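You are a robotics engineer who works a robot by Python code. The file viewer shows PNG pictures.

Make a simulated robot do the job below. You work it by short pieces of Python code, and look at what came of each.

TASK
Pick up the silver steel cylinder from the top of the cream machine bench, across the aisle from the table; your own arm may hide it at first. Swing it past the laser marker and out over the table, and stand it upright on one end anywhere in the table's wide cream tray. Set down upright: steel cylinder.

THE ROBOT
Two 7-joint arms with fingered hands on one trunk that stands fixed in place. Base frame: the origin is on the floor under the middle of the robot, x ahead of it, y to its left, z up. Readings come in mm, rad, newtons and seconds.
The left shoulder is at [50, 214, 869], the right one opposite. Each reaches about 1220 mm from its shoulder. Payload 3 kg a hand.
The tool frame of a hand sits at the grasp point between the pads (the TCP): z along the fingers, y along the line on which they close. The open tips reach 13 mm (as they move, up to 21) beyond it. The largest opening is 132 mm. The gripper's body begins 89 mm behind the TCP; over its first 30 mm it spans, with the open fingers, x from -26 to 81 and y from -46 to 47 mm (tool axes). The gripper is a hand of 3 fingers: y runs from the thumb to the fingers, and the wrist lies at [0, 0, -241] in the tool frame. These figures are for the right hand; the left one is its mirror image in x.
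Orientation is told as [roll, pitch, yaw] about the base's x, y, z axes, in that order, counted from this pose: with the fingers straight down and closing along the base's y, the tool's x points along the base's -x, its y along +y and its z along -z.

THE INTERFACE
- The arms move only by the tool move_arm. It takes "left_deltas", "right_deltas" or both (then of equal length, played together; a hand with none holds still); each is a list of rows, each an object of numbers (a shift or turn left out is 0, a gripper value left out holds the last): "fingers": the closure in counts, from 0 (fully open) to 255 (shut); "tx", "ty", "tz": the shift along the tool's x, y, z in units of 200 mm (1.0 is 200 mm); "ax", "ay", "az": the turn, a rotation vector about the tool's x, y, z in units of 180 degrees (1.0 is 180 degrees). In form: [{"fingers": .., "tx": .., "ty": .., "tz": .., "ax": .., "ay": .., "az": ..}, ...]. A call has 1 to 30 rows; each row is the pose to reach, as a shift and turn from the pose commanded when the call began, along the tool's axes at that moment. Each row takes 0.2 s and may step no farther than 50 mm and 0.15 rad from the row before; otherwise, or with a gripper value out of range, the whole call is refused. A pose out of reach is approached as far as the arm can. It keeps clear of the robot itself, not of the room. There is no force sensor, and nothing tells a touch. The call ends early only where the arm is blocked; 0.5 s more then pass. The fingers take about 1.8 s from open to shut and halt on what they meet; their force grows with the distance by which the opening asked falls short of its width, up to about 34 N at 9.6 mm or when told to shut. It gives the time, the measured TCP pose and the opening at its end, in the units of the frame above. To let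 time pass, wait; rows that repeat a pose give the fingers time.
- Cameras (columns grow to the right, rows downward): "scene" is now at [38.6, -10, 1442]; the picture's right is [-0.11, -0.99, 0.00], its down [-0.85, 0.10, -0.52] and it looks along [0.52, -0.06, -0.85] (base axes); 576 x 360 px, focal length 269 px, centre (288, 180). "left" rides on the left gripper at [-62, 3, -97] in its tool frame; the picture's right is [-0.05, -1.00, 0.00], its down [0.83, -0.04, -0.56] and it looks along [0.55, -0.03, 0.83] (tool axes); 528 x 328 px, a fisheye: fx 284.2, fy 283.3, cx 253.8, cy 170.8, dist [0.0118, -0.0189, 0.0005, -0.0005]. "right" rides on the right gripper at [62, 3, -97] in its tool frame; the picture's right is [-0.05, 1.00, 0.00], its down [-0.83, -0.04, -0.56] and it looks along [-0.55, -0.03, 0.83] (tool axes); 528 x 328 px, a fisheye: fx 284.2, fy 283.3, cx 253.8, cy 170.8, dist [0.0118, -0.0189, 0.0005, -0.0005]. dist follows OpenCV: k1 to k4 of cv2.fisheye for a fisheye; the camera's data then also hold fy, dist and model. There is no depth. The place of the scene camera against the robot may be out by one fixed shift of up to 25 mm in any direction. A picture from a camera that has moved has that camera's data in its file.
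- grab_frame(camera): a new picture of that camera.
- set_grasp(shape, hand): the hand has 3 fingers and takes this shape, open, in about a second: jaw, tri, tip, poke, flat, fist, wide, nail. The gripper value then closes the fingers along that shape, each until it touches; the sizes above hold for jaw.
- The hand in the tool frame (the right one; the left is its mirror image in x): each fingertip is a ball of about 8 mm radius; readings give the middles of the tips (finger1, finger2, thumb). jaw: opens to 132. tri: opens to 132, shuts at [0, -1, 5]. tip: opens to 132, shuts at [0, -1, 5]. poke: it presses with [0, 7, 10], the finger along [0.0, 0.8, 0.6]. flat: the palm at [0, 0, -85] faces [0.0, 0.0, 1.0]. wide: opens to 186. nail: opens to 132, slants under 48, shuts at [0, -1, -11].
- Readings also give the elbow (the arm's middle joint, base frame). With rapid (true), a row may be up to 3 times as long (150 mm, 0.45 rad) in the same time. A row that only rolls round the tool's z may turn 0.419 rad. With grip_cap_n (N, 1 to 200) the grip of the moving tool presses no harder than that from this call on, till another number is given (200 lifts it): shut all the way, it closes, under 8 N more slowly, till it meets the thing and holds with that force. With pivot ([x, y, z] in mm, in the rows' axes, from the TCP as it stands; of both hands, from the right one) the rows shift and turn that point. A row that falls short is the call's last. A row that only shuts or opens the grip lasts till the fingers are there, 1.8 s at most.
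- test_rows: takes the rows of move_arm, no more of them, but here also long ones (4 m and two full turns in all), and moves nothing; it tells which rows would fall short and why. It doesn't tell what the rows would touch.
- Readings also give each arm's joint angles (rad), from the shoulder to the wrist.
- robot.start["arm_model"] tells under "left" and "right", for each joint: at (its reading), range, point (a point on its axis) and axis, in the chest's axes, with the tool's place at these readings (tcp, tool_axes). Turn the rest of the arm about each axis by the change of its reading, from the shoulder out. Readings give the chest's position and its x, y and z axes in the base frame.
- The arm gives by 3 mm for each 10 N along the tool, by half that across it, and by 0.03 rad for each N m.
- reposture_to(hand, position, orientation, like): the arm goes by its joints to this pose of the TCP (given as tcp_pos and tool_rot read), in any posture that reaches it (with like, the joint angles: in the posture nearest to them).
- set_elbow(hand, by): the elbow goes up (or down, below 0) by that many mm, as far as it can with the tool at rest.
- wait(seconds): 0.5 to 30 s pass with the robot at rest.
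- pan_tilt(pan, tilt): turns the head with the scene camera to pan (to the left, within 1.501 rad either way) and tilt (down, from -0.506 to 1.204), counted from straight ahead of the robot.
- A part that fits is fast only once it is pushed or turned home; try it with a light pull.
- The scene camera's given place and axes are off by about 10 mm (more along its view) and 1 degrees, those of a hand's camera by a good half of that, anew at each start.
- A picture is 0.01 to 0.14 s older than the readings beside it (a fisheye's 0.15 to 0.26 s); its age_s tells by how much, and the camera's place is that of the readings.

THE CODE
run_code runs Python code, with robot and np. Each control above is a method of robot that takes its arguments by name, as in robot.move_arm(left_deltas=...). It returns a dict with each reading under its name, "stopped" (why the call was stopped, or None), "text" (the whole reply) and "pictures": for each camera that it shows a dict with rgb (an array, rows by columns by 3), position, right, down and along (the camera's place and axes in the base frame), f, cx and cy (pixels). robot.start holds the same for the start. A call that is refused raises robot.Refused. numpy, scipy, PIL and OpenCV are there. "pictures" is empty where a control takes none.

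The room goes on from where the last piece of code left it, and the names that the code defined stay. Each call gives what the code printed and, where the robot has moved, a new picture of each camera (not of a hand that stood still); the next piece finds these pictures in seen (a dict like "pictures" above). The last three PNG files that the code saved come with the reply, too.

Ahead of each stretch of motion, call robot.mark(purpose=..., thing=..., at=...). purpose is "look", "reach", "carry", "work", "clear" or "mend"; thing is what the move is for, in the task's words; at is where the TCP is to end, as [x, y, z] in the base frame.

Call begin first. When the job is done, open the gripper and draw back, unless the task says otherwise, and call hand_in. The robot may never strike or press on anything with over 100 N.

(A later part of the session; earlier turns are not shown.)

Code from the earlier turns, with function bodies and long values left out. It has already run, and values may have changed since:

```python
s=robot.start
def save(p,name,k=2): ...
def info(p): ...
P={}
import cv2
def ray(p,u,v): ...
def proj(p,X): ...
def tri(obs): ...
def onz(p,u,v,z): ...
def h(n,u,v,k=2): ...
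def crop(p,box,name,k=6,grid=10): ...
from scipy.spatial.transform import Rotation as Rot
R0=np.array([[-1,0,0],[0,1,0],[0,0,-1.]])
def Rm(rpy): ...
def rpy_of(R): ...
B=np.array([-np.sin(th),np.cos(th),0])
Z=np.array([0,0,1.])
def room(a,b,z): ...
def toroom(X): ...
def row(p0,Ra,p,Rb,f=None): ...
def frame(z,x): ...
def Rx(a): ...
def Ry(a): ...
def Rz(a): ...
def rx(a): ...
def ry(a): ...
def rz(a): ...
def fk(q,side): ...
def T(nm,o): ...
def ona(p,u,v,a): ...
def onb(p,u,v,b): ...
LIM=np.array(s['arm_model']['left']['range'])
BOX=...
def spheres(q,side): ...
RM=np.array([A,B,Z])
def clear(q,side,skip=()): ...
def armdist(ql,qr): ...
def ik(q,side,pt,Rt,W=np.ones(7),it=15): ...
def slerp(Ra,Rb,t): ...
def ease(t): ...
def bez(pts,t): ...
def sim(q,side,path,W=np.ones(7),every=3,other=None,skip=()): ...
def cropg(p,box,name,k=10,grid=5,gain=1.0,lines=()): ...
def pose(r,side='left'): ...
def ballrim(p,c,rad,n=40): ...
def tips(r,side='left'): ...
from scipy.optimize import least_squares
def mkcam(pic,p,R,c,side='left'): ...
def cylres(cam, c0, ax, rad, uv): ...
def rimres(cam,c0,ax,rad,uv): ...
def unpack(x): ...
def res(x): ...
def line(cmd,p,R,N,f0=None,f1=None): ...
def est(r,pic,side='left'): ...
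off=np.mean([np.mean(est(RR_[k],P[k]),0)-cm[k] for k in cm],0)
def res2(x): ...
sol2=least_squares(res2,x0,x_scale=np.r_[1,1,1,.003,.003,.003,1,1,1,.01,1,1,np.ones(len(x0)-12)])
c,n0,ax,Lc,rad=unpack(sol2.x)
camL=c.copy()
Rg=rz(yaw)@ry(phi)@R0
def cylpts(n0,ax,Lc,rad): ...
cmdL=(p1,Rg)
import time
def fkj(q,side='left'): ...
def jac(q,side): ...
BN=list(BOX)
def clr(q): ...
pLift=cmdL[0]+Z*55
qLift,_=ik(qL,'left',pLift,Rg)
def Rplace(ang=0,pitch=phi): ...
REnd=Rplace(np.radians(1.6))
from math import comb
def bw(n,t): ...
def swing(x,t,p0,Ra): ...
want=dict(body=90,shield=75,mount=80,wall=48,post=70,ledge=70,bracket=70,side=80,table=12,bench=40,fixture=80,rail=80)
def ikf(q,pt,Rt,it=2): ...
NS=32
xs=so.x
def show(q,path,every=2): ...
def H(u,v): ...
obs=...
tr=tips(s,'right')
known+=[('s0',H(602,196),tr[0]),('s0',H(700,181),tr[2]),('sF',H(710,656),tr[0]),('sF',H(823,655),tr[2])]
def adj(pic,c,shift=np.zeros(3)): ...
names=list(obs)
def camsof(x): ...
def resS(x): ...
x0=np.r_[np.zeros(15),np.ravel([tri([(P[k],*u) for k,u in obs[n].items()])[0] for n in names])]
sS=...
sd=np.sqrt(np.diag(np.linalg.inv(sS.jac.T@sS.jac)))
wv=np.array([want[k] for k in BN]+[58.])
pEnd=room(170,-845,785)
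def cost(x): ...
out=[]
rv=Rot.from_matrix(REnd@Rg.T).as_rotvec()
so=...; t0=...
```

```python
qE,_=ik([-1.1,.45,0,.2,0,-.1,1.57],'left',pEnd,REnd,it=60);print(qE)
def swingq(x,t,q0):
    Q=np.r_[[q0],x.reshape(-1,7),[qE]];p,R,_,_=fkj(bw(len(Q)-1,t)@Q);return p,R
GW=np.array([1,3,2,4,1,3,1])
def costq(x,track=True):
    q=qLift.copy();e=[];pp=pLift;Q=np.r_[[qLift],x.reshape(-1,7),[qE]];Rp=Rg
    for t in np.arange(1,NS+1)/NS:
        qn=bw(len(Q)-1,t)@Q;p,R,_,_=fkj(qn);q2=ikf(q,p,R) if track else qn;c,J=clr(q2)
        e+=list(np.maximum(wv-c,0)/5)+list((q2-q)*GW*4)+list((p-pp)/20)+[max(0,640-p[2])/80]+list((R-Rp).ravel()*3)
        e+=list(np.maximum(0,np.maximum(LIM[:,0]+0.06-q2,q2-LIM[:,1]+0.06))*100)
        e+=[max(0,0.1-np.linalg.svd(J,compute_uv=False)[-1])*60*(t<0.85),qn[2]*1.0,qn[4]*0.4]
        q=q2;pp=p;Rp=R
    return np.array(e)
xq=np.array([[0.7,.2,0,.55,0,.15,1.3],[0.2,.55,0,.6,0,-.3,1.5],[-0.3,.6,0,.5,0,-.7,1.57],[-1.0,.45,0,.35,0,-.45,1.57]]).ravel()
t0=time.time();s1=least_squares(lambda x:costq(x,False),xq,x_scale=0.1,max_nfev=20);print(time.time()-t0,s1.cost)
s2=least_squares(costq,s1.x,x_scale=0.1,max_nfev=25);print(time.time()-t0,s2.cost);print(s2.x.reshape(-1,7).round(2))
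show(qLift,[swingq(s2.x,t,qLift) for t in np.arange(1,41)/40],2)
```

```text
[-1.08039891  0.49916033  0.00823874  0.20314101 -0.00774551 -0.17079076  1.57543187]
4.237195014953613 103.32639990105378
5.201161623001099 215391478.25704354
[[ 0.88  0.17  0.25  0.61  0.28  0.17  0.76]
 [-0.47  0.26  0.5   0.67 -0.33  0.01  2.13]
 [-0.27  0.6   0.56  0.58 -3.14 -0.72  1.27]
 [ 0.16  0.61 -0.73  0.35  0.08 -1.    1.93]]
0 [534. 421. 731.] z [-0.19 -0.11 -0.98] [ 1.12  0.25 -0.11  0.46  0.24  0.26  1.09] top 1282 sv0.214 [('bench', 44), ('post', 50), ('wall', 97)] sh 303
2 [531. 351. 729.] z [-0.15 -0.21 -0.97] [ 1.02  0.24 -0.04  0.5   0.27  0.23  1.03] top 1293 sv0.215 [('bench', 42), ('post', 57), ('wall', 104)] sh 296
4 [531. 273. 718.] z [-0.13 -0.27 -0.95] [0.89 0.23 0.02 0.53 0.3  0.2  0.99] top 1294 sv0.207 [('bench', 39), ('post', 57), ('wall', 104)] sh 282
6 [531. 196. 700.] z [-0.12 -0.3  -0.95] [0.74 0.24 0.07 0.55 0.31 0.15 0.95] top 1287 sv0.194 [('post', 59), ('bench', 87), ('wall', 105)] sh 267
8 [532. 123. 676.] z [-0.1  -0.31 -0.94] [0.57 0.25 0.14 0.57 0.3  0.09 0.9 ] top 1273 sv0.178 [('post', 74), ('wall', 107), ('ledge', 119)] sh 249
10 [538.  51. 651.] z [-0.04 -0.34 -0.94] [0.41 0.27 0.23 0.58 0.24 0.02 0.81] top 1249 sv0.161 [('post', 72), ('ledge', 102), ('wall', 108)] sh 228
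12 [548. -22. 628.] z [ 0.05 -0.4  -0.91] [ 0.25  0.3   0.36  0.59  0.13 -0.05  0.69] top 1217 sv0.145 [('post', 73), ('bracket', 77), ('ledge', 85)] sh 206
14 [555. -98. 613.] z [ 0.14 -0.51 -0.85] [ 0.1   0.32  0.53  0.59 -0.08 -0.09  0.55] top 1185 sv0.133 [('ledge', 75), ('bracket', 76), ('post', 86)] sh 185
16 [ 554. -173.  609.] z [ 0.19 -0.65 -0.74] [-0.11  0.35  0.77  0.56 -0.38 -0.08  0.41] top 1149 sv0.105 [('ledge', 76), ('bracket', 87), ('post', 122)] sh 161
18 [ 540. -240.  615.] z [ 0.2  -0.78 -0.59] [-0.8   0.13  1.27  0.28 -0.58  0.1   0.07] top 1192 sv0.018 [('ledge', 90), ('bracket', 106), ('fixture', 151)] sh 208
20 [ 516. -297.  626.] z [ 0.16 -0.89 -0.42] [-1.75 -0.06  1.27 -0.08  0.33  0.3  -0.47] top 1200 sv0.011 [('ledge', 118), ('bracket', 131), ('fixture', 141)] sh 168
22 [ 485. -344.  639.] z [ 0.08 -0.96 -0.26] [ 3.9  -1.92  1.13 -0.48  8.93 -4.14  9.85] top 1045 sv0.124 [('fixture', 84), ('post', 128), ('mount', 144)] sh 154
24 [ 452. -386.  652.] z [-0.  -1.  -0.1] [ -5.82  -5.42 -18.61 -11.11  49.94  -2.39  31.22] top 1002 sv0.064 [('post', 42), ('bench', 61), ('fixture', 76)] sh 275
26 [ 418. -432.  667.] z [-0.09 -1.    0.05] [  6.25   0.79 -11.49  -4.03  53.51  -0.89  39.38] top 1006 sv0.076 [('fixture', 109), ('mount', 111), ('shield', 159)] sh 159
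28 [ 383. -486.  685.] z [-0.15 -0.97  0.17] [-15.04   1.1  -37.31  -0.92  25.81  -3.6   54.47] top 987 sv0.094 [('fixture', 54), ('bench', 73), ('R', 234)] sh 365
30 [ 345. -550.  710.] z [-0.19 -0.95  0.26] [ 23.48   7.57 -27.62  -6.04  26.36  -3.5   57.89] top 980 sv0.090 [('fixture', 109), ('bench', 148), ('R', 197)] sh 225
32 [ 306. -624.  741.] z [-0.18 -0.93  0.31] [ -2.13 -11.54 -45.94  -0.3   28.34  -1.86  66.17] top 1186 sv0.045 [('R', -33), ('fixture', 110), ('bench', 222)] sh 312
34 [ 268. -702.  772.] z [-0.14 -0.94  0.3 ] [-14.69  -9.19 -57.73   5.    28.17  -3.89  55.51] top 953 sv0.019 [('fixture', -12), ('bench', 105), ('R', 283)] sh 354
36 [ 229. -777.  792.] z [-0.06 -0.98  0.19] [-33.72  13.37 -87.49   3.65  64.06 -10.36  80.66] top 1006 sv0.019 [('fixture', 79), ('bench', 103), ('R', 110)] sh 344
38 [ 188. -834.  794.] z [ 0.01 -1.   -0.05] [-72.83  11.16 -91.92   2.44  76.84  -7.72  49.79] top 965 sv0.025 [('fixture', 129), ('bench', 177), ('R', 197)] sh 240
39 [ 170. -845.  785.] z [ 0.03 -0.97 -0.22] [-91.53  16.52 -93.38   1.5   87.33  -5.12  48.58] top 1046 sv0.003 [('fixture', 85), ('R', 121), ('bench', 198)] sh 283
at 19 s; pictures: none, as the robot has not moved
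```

```python
def expand(y):
    y=y.reshape(-1,4);n=len(y);Q=np.zeros((n,7));Q[:,[0,1,3,5]]=y;Q[:,6]=np.linspace(1.3,1.57,n);return Q.ravel()
y0=np.array([[0.7,.2,.55,.15],[0.2,.55,.6,-.3],[-0.3,.6,.5,-.7],[-1.0,.45,.35,-.45]]).ravel()
t0=time.time();s1=least_squares(lambda y:costq(expand(y),False),y0,x_scale=0.1,max_nfev=30);print(time.time()-t0,s1.cost)
show(qLift,[swingq(expand(s1.x),t,qLift) for t in np.arange(1,41)/40],3)
s2=least_squares(lambda y:costq(expand(y)),s1.x,x_scale=0.1,max_nfev=30);print(time.time()-t0,s2.cost);print(s2.x.reshape(-1,4).round(2))
show(qLift,[swingq(expand(s2.x),t,qLift) for t in np.arange(1,41)/40],2)
```

```text
4.1552863121032715 144.97215462709227
0 [535. 418. 744.] z [-0.2  -0.01 -0.98] [ 1.08  0.23 -0.16  0.47  0.25  0.25  1.13] top 1292 sv0.212 [('post', 46), ('bench', 58), ('wall', 93)] sh 300
3 [505. 330. 747.] z [-0.2   0.03 -0.98] [ 0.88  0.2  -0.14  0.54  0.29  0.19  1.1 ] top 1314 sv0.207 [('bench', 61), ('post', 72), ('wall', 119)] sh 257
6 [489. 258. 702.] z [-0.22  0.03 -0.98] [ 0.69  0.22 -0.11  0.58  0.31  0.13  1.09] top 1298 sv0.193 [('bench', 35), ('post', 81), ('wall', 128)] sh 234
9 [497. 192. 622.] z [-0.14  0.05 -0.99] [ 0.51  0.28 -0.05  0.59  0.31  0.03  1.06] top 1250 sv0.172 [('bench', 74), ('post', 81), ('wall', 107)] sh 208
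12 [519. 114. 529.] z [ 0.05  0.02 -1.  ] [ 0.3   0.36  0.07  0.59  0.24 -0.13  1.01] top 1184 sv0.142 [('ledge', 69), ('wall', 90), ('post', 98)] sh 175
15 [535.  16. 460.] z [ 0.31 -0.11 -0.95] [ 0.05  0.45  0.21  0.59 -0.02 -0.29  1.  ] top 1119 sv0.132 [('ledge', 81), ('mount', 101), ('bracket', 102)] sh 139
18 [529. -98. 442.] z [ 0.51 -0.35 -0.79] [-0.19  0.51  0.24  0.58 -0.24 -0.45  1.12] top 1067 sv0.124 [('shield', 93), ('ledge', 101), ('mount', 111)] sh 93
21 [ 495. -216.  471.] z [ 0.56 -0.6  -0.57] [-0.41  0.54  0.21  0.57 -0.31 -0.57  1.22] top 1053 sv0.106 [('shield', 67), ('ledge', 134), ('bracket', 156)] sh 67
24 [ 442. -333.  523.] z [ 0.48 -0.79 -0.38] [-0.63  0.54  0.2   0.56 -0.31 -0.62  1.28] top 1054 sv0.106 [('shield', 52), ('body', 166), ('fixture', 167)] sh 52
27 [ 380. -451.  581.] z [ 0.34 -0.89 -0.3 ] [-0.83  0.49  0.2   0.53 -0.28 -0.57  1.34] top 1081 sv0.128 [('shield', 55), ('body', 140), ('fixture', 168)] sh 55
30 [ 320. -563.  647.] z [ 0.22 -0.91 -0.34] [-0.99  0.43  0.2   0.49 -0.21 -0.44  1.39] top 1130 sv0.148 [('shield', 52), ('table', 114), ('body', 116)] sh 52
33 [ 268. -657.  726.] z [ 0.13 -0.89 -0.44] [-1.1   0.38  0.19  0.42 -0.14 -0.27  1.43] top 1170 sv0.111 [('table', 24), ('shield', 71), ('body', 95)] sh 71
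36 [ 226. -743.  793.] z [ 0.08 -0.87 -0.48] [-1.18  0.38  0.16  0.33 -0.12 -0.13  1.5 ] top 1174 sv0.058 [('table', 24), ('R', 88), ('shield', 110)] sh 110
39 [ 170. -845.  785.] z [ 0.03 -0.97 -0.22] [-1.21  0.5   0.11  0.2  -0.13 -0.17  1.66] top 1074 sv0.089 [('table', 16), ('R', 47), ('fixture', 169)] sh 180
12.772344589233398 136.3397007377798
[[ 0.69  0.08  0.65  0.09]
 [-0.2   0.24  0.69  0.43]
 [-0.66  1.32  0.43 -2.38]
 [-0.93 -0.06  0.64  0.34]]
0 [534. 427. 740.] z [-0.21 -0.02 -0.98] [ 1.11  0.24 -0.16  0.46  0.24  0.25  1.13] top 1286 sv0.212 [('post', 45), ('bench', 54), ('wall', 92)] sh 302
2 [520. 372. 747.] z [-0.21  0.   -0.98] [ 0.99  0.21 -0.15  0.51  0.27  0.22  1.12] top 1303 sv0.214 [('post', 57), ('bench', 60), ('wall', 104)] sh 278
4 [510. 311. 733.] z [-0.21  0.02 -0.98] [ 0.84  0.21 -0.14  0.54  0.3   0.19  1.1 ] top 1306 sv0.206 [('bench', 47), ('post', 64), ('wall', 111)] sh 253
6 [508. 251. 702.] z [-0.19  0.04 -0.98] [ 0.67  0.22 -0.11  0.57  0.31  0.13  1.09] top 1297 sv0.193 [('bench', 40), ('post', 71), ('wall', 118)] sh 228
8 [516. 192. 657.] z [-0.12  0.06 -0.99] [ 0.51  0.25 -0.07  0.59  0.32  0.06  1.07] top 1274 sv0.176 [('bench', 83), ('post', 96), ('wall', 119)] sh 198
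10 [532. 127. 603.] z [ 0.01  0.05 -1.  ] [ 0.34  0.3  -0.01  0.59  0.3  -0.04  1.04] top 1239 sv0.155 [('mount', 89), ('ledge', 96), ('wall', 107)] sh 161
12 [549.  54. 550.] z [ 0.17 -0.02 -0.98] [ 0.17  0.35  0.09  0.6   0.21 -0.16  0.99] top 1197 sv0.136 [('ledge', 70), ('mount', 73), ('bracket', 78)] sh 131
14 [560. -25. 508.] z [ 0.34 -0.14 -0.93] [ 0.    0.4   0.19  0.59  0.03 -0.27  0.98] top 1155 sv0.130 [('mount', 64), ('ledge', 66), ('bracket', 83)] sh 113
16 [ 558. -105.  485.] z [ 0.48 -0.31 -0.82] [-0.16  0.45  0.24  0.59 -0.16 -0.38  1.04] top 1113 sv0.134 [('ledge', 71), ('mount', 85), ('shield', 85)] sh 85
18 [ 543. -182.  482.] z [ 0.56 -0.49 -0.67] [-0.31  0.5   0.24  0.57 -0.28 -0.48  1.13] top 1078 sv0.128 [('shield', 61), ('ledge', 87), ('bracket', 108)] sh 61
20 [ 516. -252.  496.] z [ 0.57 -0.64 -0.51] [-0.45  0.53  0.23  0.56 -0.32 -0.56  1.21] top 1056 sv0.113 [('shield', 54), ('ledge', 114), ('bracket', 134)] sh 54
22 [ 483. -317.  520.] z [ 0.54 -0.76 -0.36] [-0.58  0.54  0.22  0.54 -0.33 -0.61  1.27] top 1053 sv0.101 [('shield', 56), ('ledge', 146), ('bracket', 166)] sh 56
24 [ 449. -381.  548.] z [ 0.47 -0.84 -0.25] [-0.7   0.54  0.21  0.53 -0.31 -0.63  1.33] top 1054 sv0.102 [('shield', 61), ('fixture', 168), ('body', 170)] sh 61
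26 [ 414. -449.  578.] z [ 0.4  -0.89 -0.21] [-0.81  0.52  0.2   0.51 -0.28 -0.6   1.37] top 1060 sv0.116 [('shield', 65), ('body', 158), ('fixture', 169)] sh 65
28 [ 379. -519.  612.] z [ 0.32 -0.92 -0.23] [-0.9   0.48  0.2   0.49 -0.24 -0.53  1.41] top 1089 sv0.138 [('shield', 59), ('side', 116), ('body', 140)] sh 59
30 [ 341. -586.  653.] z [ 0.24 -0.92 -0.31] [-0.98  0.44  0.19  0.46 -0.19 -0.43  1.43] top 1123 sv0.149 [('shield', 56), ('table', 91), ('side', 92)] sh 56
32 [ 300. -642.  701.] z [ 0.17 -0.9  -0.41] [-1.05  0.4   0.18  0.43 -0.15 -0.31  1.45] top 1156 sv0.126 [('table', 36), ('shield', 62), ('body', 100)] sh 62
34 [ 258. -688.  751.] z [ 0.12 -0.87 -0.49] [-1.11  0.37  0.16  0.39 -0.1  -0.2   1.46] top 1179 sv0.086 [('table', 10), ('shield', 84), ('body', 98)] sh 84
36 [ 221. -740.  791.] z [ 0.07 -0.86 -0.5 ] [-1.16  0.38  0.14  0.33 -0.09 -0.12  1.51] top 1178 sv0.054 [('table', 22), ('R', 87), ('shield', 112)] sh 112
38 [ 187. -811.  799.] z [ 0.04 -0.93 -0.38] [-1.18  0.44  0.1   0.25 -0.13 -0.12  1.62] top 1124 sv0.065 [('table', 29), ('R', 58), ('shield', 147)] sh 147
39 [ 170. -845.  785.] z [ 0.03 -0.97 -0.22] [-1.19  0.5   0.09  0.2  -0.11 -0.17  1.64] top 1075 sv0.089 [('table', 16), ('R', 49), ('fixture', 169)] sh 177
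at 19 s; pictures: none, as the robot has not moved
```

```python
pLift=cmdL[0]+Z*55
path,rows=line(cmdL,pLift,Rg,6)
robot.mark(purpose="carry",thing="steel cylinder",at=pLift.round().tolist())
r=robot.move_arm(left_deltas=rows);cmdL=path[-1]
print(r['stopped']);print(r['text'][:330]);rl5=r
P['l5']=robot.grab_frame(camera='left')['pictures']['left']
print([np.round(x-cmdL[0],1).tolist() for x in est(r,P['l5'])])
cropg(P['l5'],(160,90,360,270),'a.png',5,gain=1.4)
```

```text
None
time_s: 20.9
left_tcp_pos: [273.3, 643.3, 725.7]
left_tool_rot: [0.0, 0.229, 0.693]
left_grip_width: 0.0
left_shape: jaw
left_fingertips: [[-12.1, 5.0, 4.6], [12.5, 3.7, 5.3], [0.0, -4.2, 3.8]]
left_joint angles: [1.157, 0.264, -0.159, 0.44, 0.225, 0.271, 1.134]
left_elbow: [290.2, 569.5, 1225.5]
right_tcp_pos: [267.2, -674.0, 8
[[-2.4, -1.3, -3.0], [-3.1, -4.8, -4.0], [-2.1, 1.6, -1.4]]
at 21 s; pictures: scene, left, a.png
```

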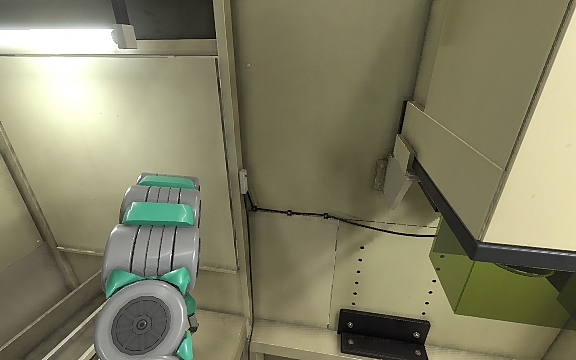

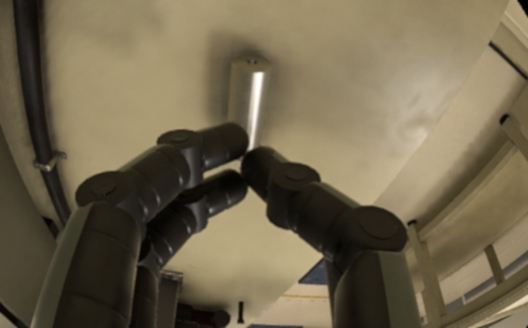

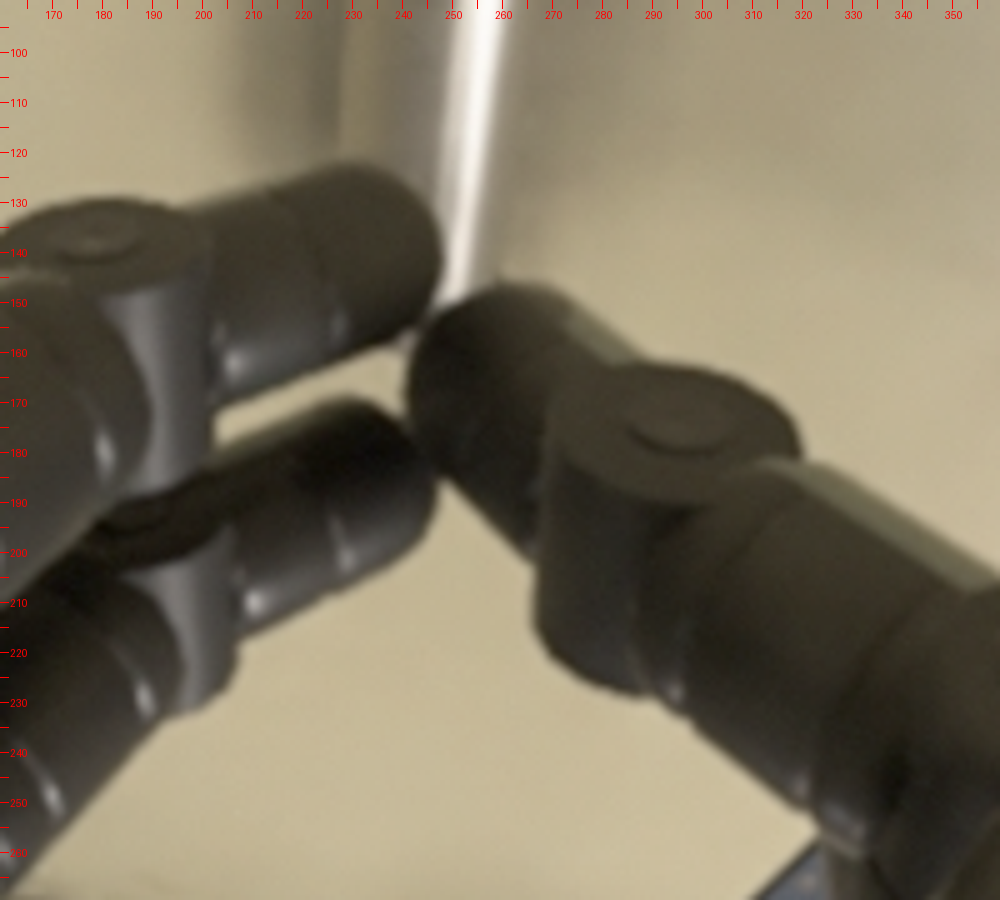

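```python
P['l5b']=robot.grab_frame(camera='left')['pictures']['left']
cam5=mkcam(P['l5b'],cmdL[0]+off-Z*1,pose(rl5)[1],camL)
cropg(cam5,(190,35,310,165),'a.png',7,gain=1.4,lines=cylpts(n0,ax,Lc,rad))
d=np.abs(P['l5b']['rgb'].astype(int)-P['l5']['rgb']).mean(2);print(d[50:120,220:280].mean(),d.mean())
for z in (664,667): print(onz(cam5,251.5,61,z))
print(n0)
# finger shift between free (l2) and low (l3) pictures
def shift(a,b,box):
    g=lambda p:cv2.cvtColor(P[p]['rgb'],cv2.COLOR_RGB2GRAY).astype('float32')
    A_=g(a)[box[1]:box[3],box[0]:box[2]];B_=g(b)[box[1]:box[3],box[0]:box[2]]
    W=np.eye(2,3,dtype='float32');cc,W=cv2.findTransformECC(A_,B_,W,cv2.MOTION_TRANSLATION);return np.round(W[:,2],2),round(cc,3)
print(shift('l2','l3',(110,135,182,175)),shift('l2','l3',(140,185,195,225)),shift('l2','l3',(300,165,370,235)))
```

```text
12.843412698412699 13.34070314424735
[290.9 655.5 664. ]
[291.9 656.4 667. ]
[288.23445047 654.88387026 663.87558502]
(array([-0.08,  0.49], dtype=float32), 0.916) (array([-0.11, -0.12], dtype=float32), 0.998) (array([ 0.28, -0.34], dtype=float32), 0.989)
at 21 s; pictures: a.png
```

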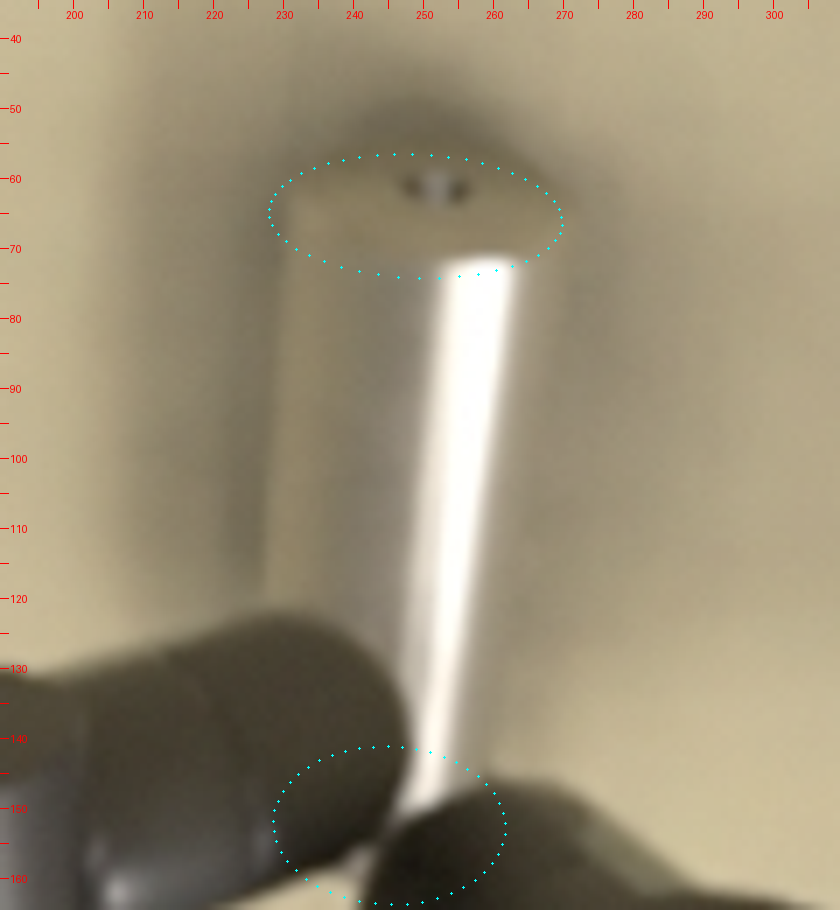

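```python
phi=np.radians(7.5);roll=np.radians(-3.0)
yaw=0.696+0.03;Rg=rz(yaw)@ry(phi)@R0@rx(roll)
ax=-np.array([np.cos(yaw),np.sin(yaw),0])
pg=np.array([291.5,656,665.])+ax*19-Rg[:,2]*5
pre3=pg+Z*27-off
path,rows=line(cmdL,pre3,Rg,5)
for i,x in enumerate(rows): x['fingers']=[215,176,176,176,176][i]
robot.mark(purpose="mend",thing="steel cylinder",at=pg.round().tolist())
r=robot.move_arm(left_deltas=rows);cmdL=path[-1]
print(r['stopped'],pre3);print(r['text'][:330]);rl6=r
P['l6']=robot.grab_frame(camera='left')['pictures']['left']
print([np.round(x-cmdL[0],1).tolist() for x in est(r,P['l6'])],rpy_of(Rg))
cropg(P['l6'],(160,60,360,240),'a.png',5,gain=1.4)
```

```text
None [278.67479953 643.7907217  698.08370883]
time_s: 22.2
left_tcp_pos: [276.3, 644.4, 696.3]
left_tool_rot: [0.051, 0.131, 0.726]
left_grip_width: 41.1
left_shape: jaw
left_fingertips: [[-12.1, 28.5, 5.3], [12.0, 28.0, 4.5], [-0.2, -29.1, 4.2]]
left_joint angles: [1.122, 0.265, -0.15, 0.475, 0.255, 0.188, 1.152]
left_elbow: [293.4, 564.2, 1207.5]
right_tcp_pos: [267.2, -6
[[-2.4, 0.6, -1.8], [-1.5, -2.3, -2.5], [-2.0, 1.1, -1.3]] [0.05235988 0.13089969 0.726     ]
at 22 s; pictures: scene, left, a.png
```

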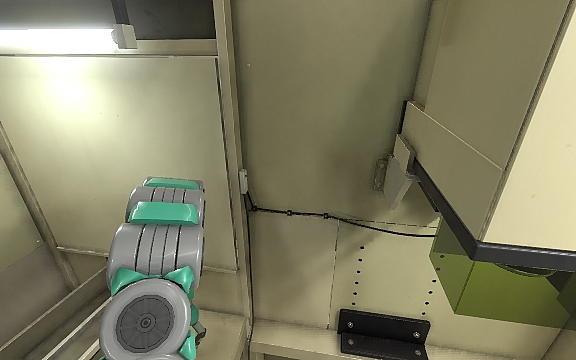

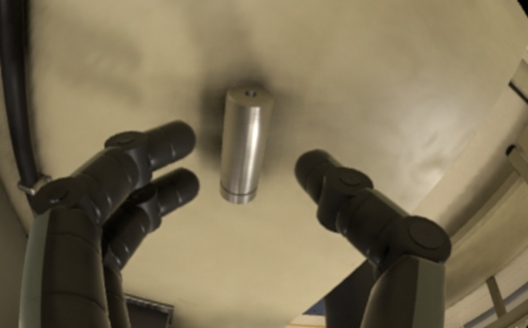

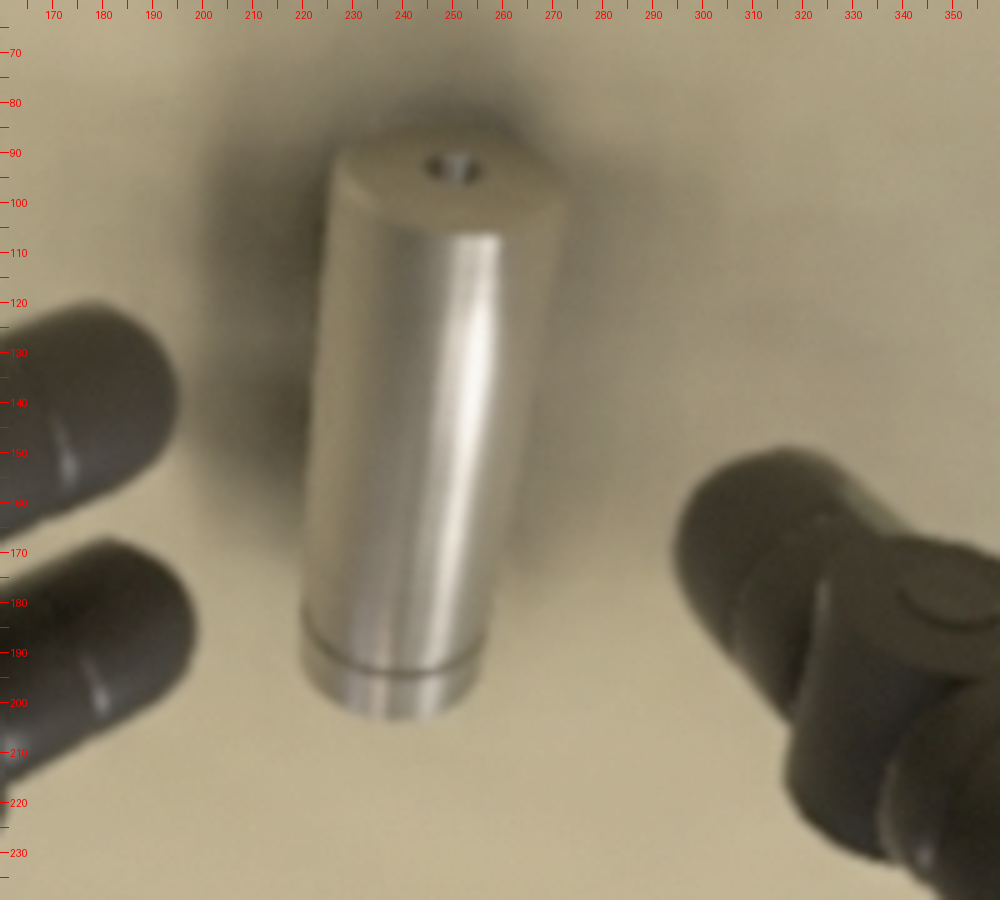

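```python
def fitcyl(cam,sidep,nearp,farp,cen,x0,Lc,rad,free_pitch=False,frame_=np.eye(3)):
    def un(x):
        a=frame_@np.array([np.cos(x[3])*np.cos(x[4]),np.sin(x[3])*np.cos(x[4]),np.sin(x[4])]);return x[:3],a
    def f(x):
        n,a=un(x)
        e=[cylres(cam,n,a,rad,u) for u in sidep]+[rimres(cam,n,a,rad,u) for u in nearp]+[rimres(cam,n+a*Lc,a,rad,u) for u in farp]
        if cen is not None: e+=list(proj(cam,n)-cen)
        e+=[0 if free_pitch else x[4]*1000]
        return np.array(e)
    so=least_squares(f,x0,x_scale=[1,1,1,.01,.01],diff_step=None)
    return un(so.x)+(so,)
offn=np.array([-1.5,0,-1.4])
cam6=mkcam(P['l6'],cmdL[0]+offn,Rg,camL)
n6,a6,so=fitcyl(cam6,[(226,92),(222.3,130),(219.7,182),(273.5,99),(257.3,185)],[(250,106.3),(235,101.7),(265,104.8),(273.5,98),(226.5,91)],[(239,203.7),(227,200),(250,200.3),(219.7,191),(256,192)],(250.3,93.2),np.r_[291,656,665,np.pi+0.7,0],Lc,rad)
print(n6,a6,so.x[3]-np.pi,so.fun.round(1))
n6b,a6b,so=fitcyl(cam6,[(226,92),(222.3,130),(219.7,182),(273.5,99),(257.3,185)],[(250,106.3),(235,101.7),(265,104.8),(273.5,98),(226.5,91)],[(239,203.7),(227,200),(250,200.3),(219.7,191),(256,192)],(250.3,93.2),np.r_[291,656,665,np.pi+0.7,0],Lc,rad,True)
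print(n6b,a6b,np.degrees(so.x[4]),np.sqrt(np.diag(np.linalg.inv(so.jac.T@so.jac)))*0.5)
```

```text
[289.52825692 655.03970415 659.98749188] [-0.79778172 -0.60294636 -0.00007009] 0.6471891735921838 [ 0.2  1.   0.   0.3  0.1  1.   0.1  0.3  0.1  0.   0.1  0.4  0.4  0.3  0.2 -0.4  1.  -0.1]
[290.51477032 655.75244859 662.12968923] [-0.79780218 -0.60248073 -0.02299262] -1.3174961355662782 [0.43786134 0.32847167 0.90808331 0.00274226 0.00854148]
at 22 s; pictures: none, as the robot has not moved
```

```python
yaw=0.647;Rg=rz(yaw)@ry(phi)@R0@rx(roll)
ax=-np.array([np.cos(yaw),np.sin(yaw),0])
n=onz(cam6,250.3,93.2,663.5);print(n)
pg=n+ax*19-Rg[:,2]*5+Rg[:,1]*0.3
pc=pg-offn;pc[2]=669.5
path,rows=line(cmdL,pc,Rg,5)
r=robot.move_arm(left_deltas=rows);cmdL=path[-1]
print(r['stopped'],pc);print(r['text'][:330]);rl7=r
P['l7']=robot.grab_frame(camera='left')['pictures']['left']
print([np.round(x-cmdL[0],1).tolist() for x in est(r,P['l7'])],rpy_of(Rg))
cropg(P['l7'],(160,90,360,270),'a.png',5,gain=1.4)
```

```text
[291.4 656.3 663.5]
None [278.23878192 645.2712334  669.5       ]
time_s: 23.5
left_tcp_pos: [276.3, 643.5, 670.5]
left_tool_rot: [0.043, 0.133, 0.648]
left_grip_width: 42.4
left_shape: jaw
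left_fingertips: [[-13.1, 28.1, 4.7], [12.0, 28.0, 4.5], [0.6, -30.1, 3.6]]
left_joint angles: [1.115, 0.283, -0.141, 0.476, 0.227, 0.166, 1.096]
left_elbow: [296.4, 572.3, 1187.7]
right_tcp_pos: [268.8, -6
[[-1.9, -1.8, 1.0], [-1.4, -3.4, 0.4], [-2.6, -0.8, 2.1]] [0.05235988 0.13089969 0.647     ]
at 23 s; pictures: scene, left, a.png
```

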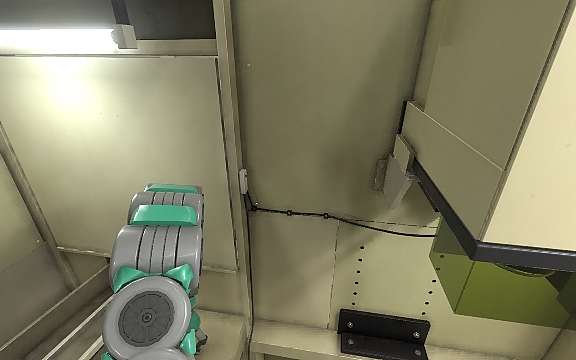

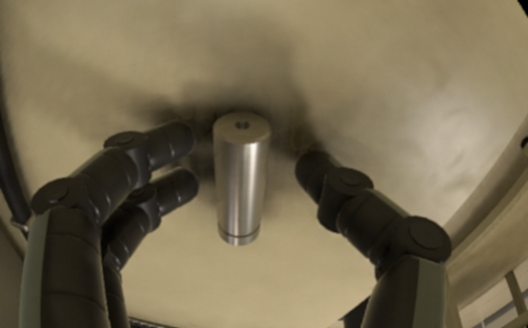

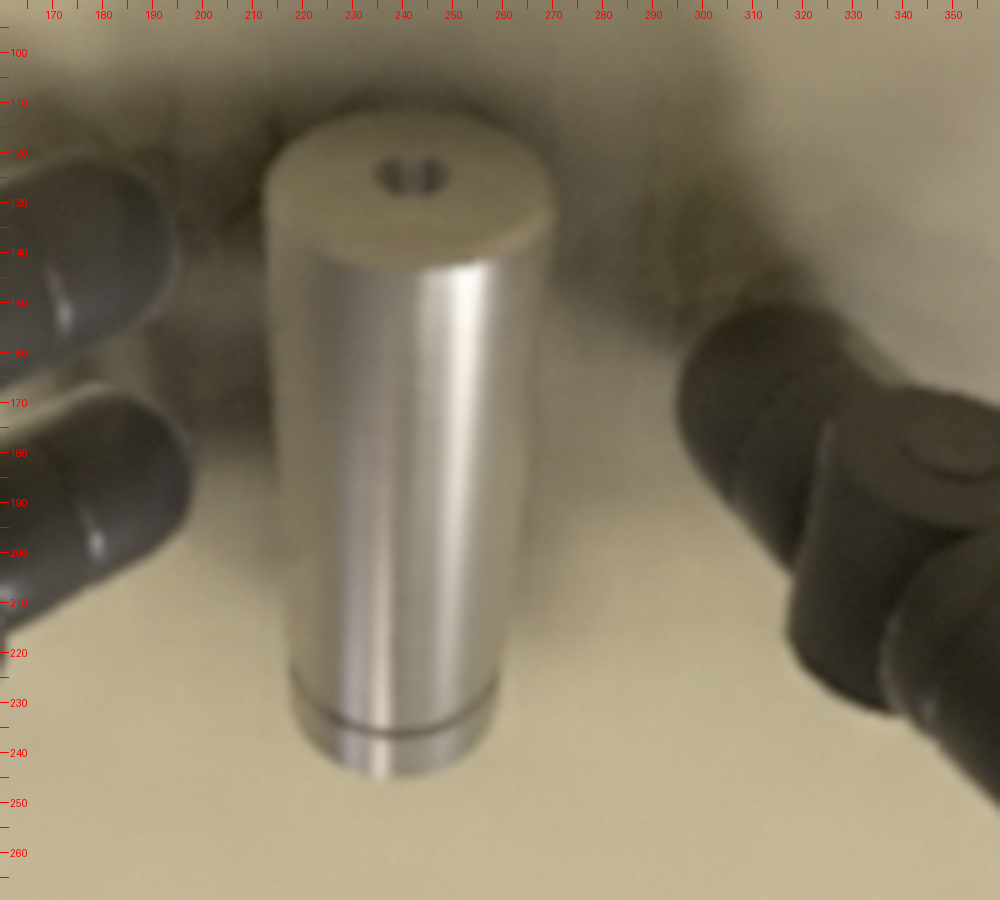

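```python
rows=[row(cmdL[0],cmdL[1],cmdL[0],Rg,f=255)]*2
r=robot.move_arm(left_deltas=rows,grip_cap_n=25)
print(r['stopped']);print(r['text'][:330]);rl8=r
P['l8']=robot.grab_frame(camera='left')['pictures']['left']
print([np.round(x-cmdL[0],1).tolist() for x in est(r,P['l8'])],rpy_of(Rg))
print([t.round(1) for t in tips(r)])
cropg(P['l8'],(160,90,360,270),'a.png',5,gain=1.4)
```

```text
None
time_s: 24.6
left_tcp_pos: [277.2, 642.8, 670.8]
left_tool_rot: [0.04, 0.132, 0.643]
left_grip_width: 26.1
left_shape: jaw
left_fingertips: [[-12.0, 17.4, 5.3], [12.9, 16.4, 5.5], [0.1, -27.2, 3.2]]
left_joint angles: [1.114, 0.283, -0.136, 0.475, 0.225, 0.168, 1.091]
left_elbow: [299.7, 572.5, 1188.7]
right_tcp_pos: [268.8, -67
[[-1.0, -2.5, 1.3], [0.1, -3.7, 1.2], [-1.2, -0.9, 1.6]] [0.05235988 0.13089969 0.647     ]
[array([275.7, 663.7, 664.7]), array([256.5, 648. , 667.7]), array([292.9, 620.8, 666.6])]
at 25 s; pictures: scene, left, a.png
```

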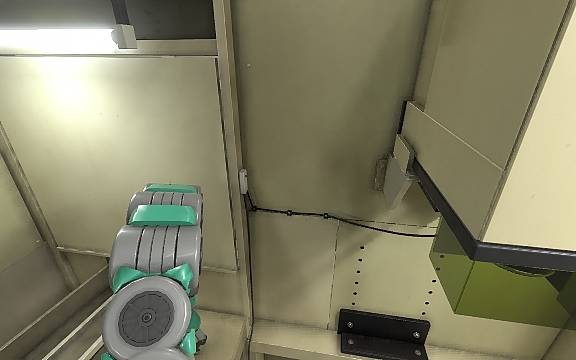

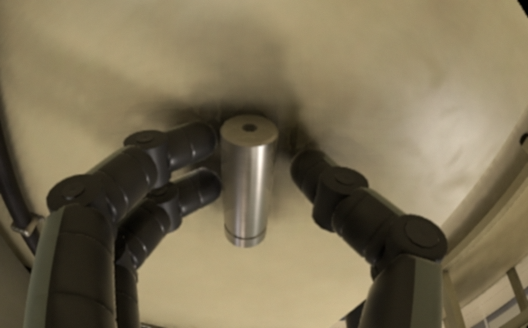

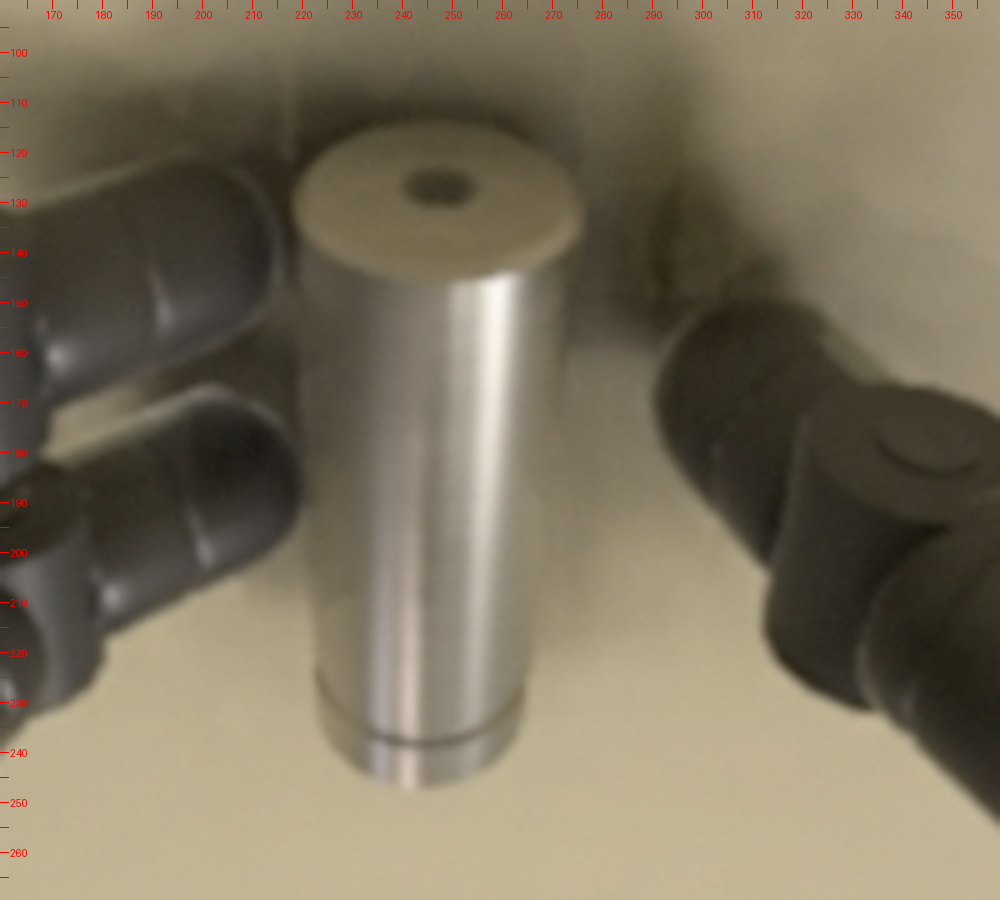

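```python
p1=cmdL[0]+Z*2.6
rows=[row(cmdL[0],cmdL[1],p1,Rg,f=255)]*3
r=robot.move_arm(left_deltas=rows);cmdL=(p1,Rg)
print(r['stopped']);print(r['text'][:330]);rl9=r
P['l9']=robot.grab_frame(camera='left')['pictures']['left']
print([np.round(x-cmdL[0],1).tolist() for x in est(r,P['l9'])],rpy_of(Rg))
print([t.round(1) for t in tips(r)])
cropg(P['l9'],(160,90,360,270),'a.png',5,gain=1.4)
```

```text
None
time_s: 25.8
left_tcp_pos: [276.7, 644.7, 670.0]
left_tool_rot: [0.049, 0.132, 0.646]
left_grip_width: 18.0
left_shape: jaw
left_fingertips: [[-12.6, 10.8, 5.5], [11.6, 11.3, 5.2], [-0.2, -22.9, 4.2]]
left_joint angles: [1.115, 0.283, -0.143, 0.475, 0.227, 0.166, 1.098]
left_elbow: [299.1, 569.6, 1186.0]
right_tcp_pos: [268.8, -
[[-1.5, -0.6, -2.1], [-0.2, -1.6, -1.6], [-1.6, -0.8, -1.3]] [0.05235988 0.13089969 0.647     ]
[array([279.5, 660.7, 663.4]), array([260.1, 646.6, 666.9]), array([289.9, 626.3, 664.7])]
at 26 s; pictures: scene, left, a.png
```

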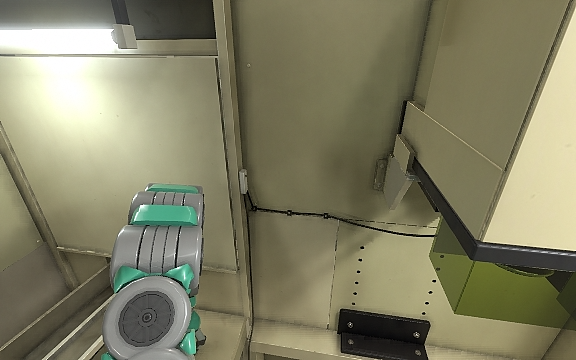

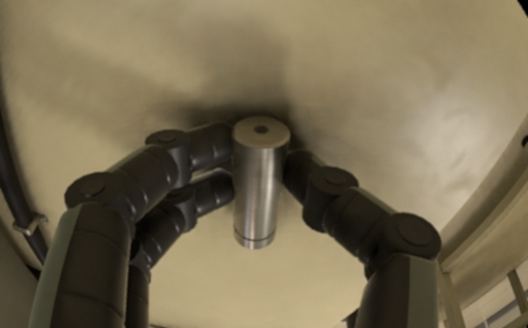

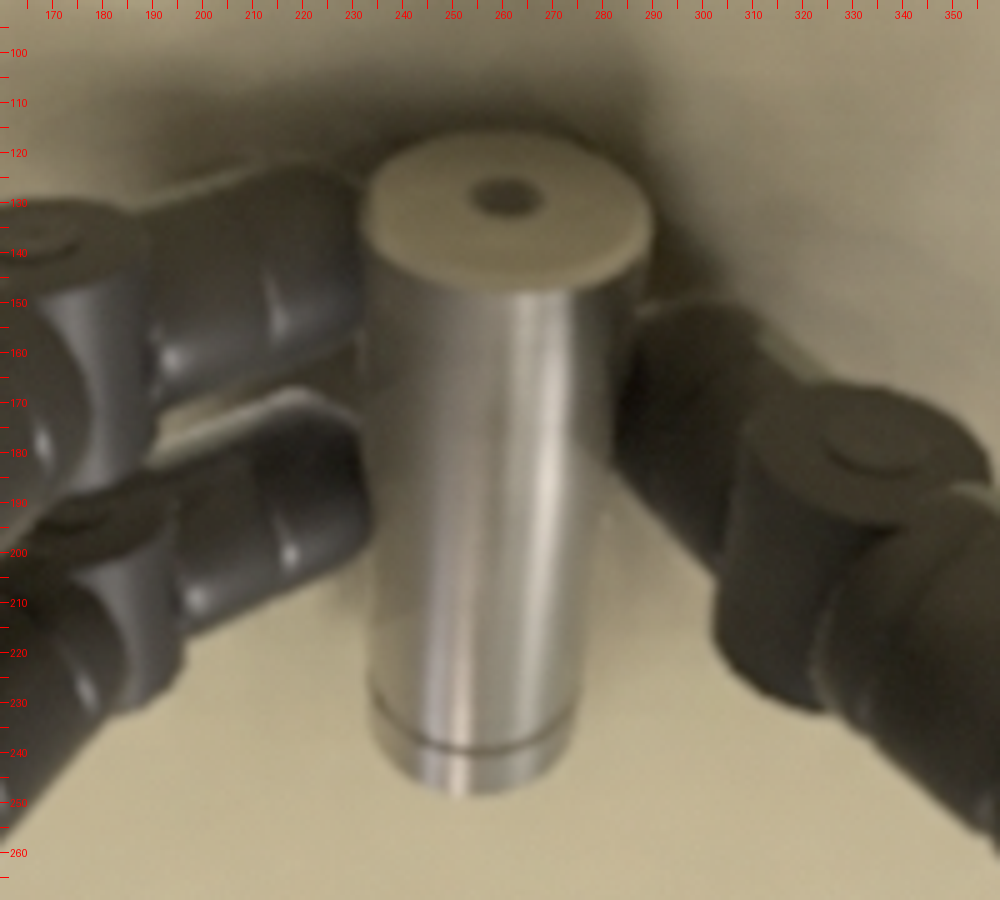

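```python
pLift=cmdL[0]+Z*50
rows=[row(cmdL[0],cmdL[1],cmdL[0]+Z*dz,Rg) for dz in (3,9,17,27,37,46,50)]
robot.mark(purpose="carry",thing="steel cylinder",at=pLift.round().tolist())
r=robot.move_arm(left_deltas=rows);cmdL=(pLift,Rg)
print(r['stopped']);print(r['text'][:330]);rl10=r
P['l10']=robot.grab_frame(camera='left')['pictures']['left']
print([np.round(x-cmdL[0],1).tolist() for x in est(r,P['l10'])])
cropg(P['l10'],(160,90,360,270),'a.png',5,gain=1.4)
```

```text
None
time_s: 27.6
left_tcp_pos: [276.4, 645.1, 720.7]
left_tool_rot: [0.053, 0.127, 0.647]
left_grip_width: 18.0
left_shape: jaw
left_fingertips: [[-12.6, 10.8, 5.5], [11.6, 11.3, 5.2], [-0.2, -22.9, 4.2]]
left_joint angles: [1.114, 0.246, -0.143, 0.478, 0.225, 0.197, 1.093]
left_elbow: [292.5, 552.4, 1230.3]
right_tcp_pos: [268.9, -
[[-1.8, -0.2, -1.4], [-1.2, -0.3, -1.2], [-1.7, 1.3, -0.7]]
at 28 s; pictures: scene, left, a.png
```

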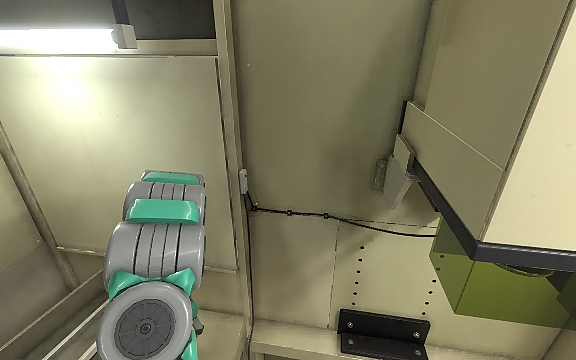

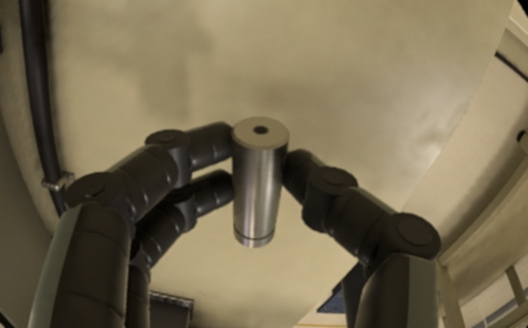

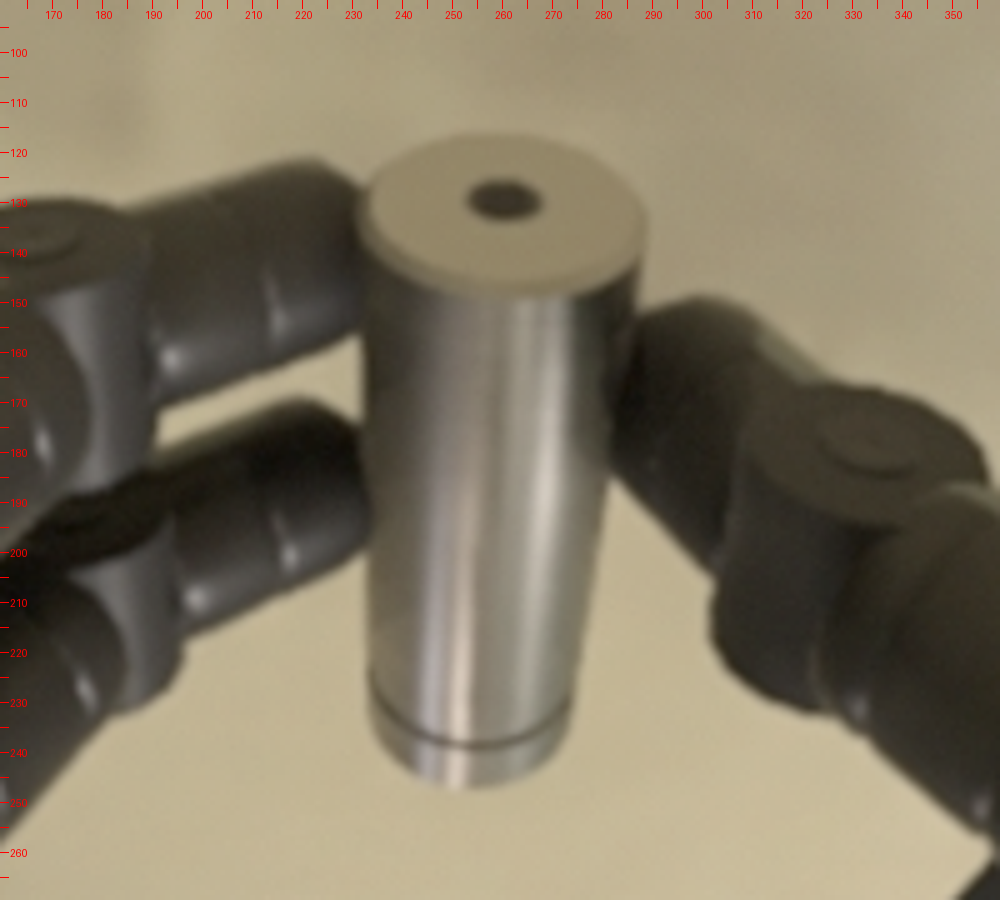

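```python
def edge(p,u,v,du,dv,w=4):
    g=cv2.cvtColor(p['rgb'],cv2.COLOR_RGB2GRAY).astype('float32');t=np.arange(-w,w+.01,.1);vals=[]
    for k in (-1,0,1):
        vals.append(cv2.remap(g,(u+du*t-dv*k).astype('float32')[None],(v+dv*t+du*k).astype('float32')[None],cv2.INTER_CUBIC)[0])
    vv=np.mean(vals,0);gr=np.abs(np.convolve(np.gradient(vv),np.ones(11)/11,'same'));gr[:6]=0;gr[-6:]=0;i=gr.argmax();return (round(u+du*t[i],2),round(v+dv*t[i],2))
def hole(p,u,v):
    g=cv2.cvtColor(p['rgb'],cv2.COLOR_RGB2GRAY).astype(float);u0,v0=int(u),int(v);a=g[v0-7:v0+8,u0-11:u0+12]
    w=np.clip(np.median(a[[0,-1]])-a-8,0,None);yy,xx=np.mgrid[v0-7:v0+8,u0-11:u0+12];return ((w*xx).sum()/w.sum(),(w*yy).sum()/w.sum())
def inhand(key):
    p=P[key];cam=mkcam(p,np.zeros(3),np.eye(3),camL)
    sidep=[edge(p,233,210,1,0),edge(p,233,225,1,0),edge(p,279,200,1,0),edge(p,276,215,1,0),edge(p,287,145,1,0)]
    nearp=[edge(p,260,116,0,1),edge(p,289,133,1,0),edge(p,278,120.5,-.6,.8),edge(p,242,119.5,.6,.8)]
    farp=[edge(p,253,247.5,0,1),edge(p,240,243,-.65,.75),edge(p,267,243,.65,.75)]
    n,a,so=fitcyl(cam,sidep,nearp,farp,hole(p,260,129),np.r_[-18,-5,3,0,0.13],Lc,rad,True)
    print(key,n.round(1),'pitch',np.degrees(so.x[4]).round(1),'skew',np.degrees(so.x[3]).round(1),so.fun.round(1));print(sidep,nearp,farp,hole(p,260,129))
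    return n,a
n9,a9=inhand('l9');n10,a10=inhand('l10')
```

```text
l9 [-15.   -6.9   9.2] pitch 4.2 skew -0.1 [-1.4  0.7 -1.4  0.2  1.1  0.3  0.4  0.4  0.1  0.1  0.2  0.2  0.8  0.2  0. ]
[(np.float64(234.3), np.float64(210.0)), (np.float64(232.6), np.float64(225.0)), (np.float64(278.3), np.float64(200.0)), (np.float64(277.3), np.float64(215.0)), (np.float64(288.7), np.float64(145.0))] [(np.float64(260.0), np.float64(116.2)), (np.float64(289.7), np.float64(133.0)), (np.float64(277.94), np.float64(120.58)), (np.float64(241.94), np.float64(119.42))] [(np.float64(253.0), np.float64(248.8)), (np.float64(239.42), np.float64(243.68)), (np.float64(268.36), np.float64(244.58))] (np.float64(260.96088522902727), np.float64(128.79670612454967))
l10 [-15.6  -6.4   6.8] pitch 6.9 skew -0.4 [0.1 0.1 0.1 0.  0.3 0.1 0.2 0.3 0.3 0.2 0.3 0.1 0.5 0.4 0. ]
[(np.float64(232.6), np.float64(210.0)), (np.float64(232.7), np.float64(225.0)), (np.float64(279.2), np.float64(200.0)), (np.float64(276.7), np.float64(215.0)), (np.float64(287.7), np.float64(145.0))] [(np.float64(260.0), np.float64(116.3)), (np.float64(289.3), np.float64(133.0)), (np.float64(277.94), np.float64(120.58)), (np.float64(241.94), np.float64(119.42))] [(np.float64(253.0), np.float64(247.5)), (np.float64(240.13), np.float64(242.85)), (np.float64(267.26), np.float64(243.3))] (np.float64(260.3779296875), np.float64(129.72981770833334))
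at 28 s; pictures: none, as the robot has not moved
```

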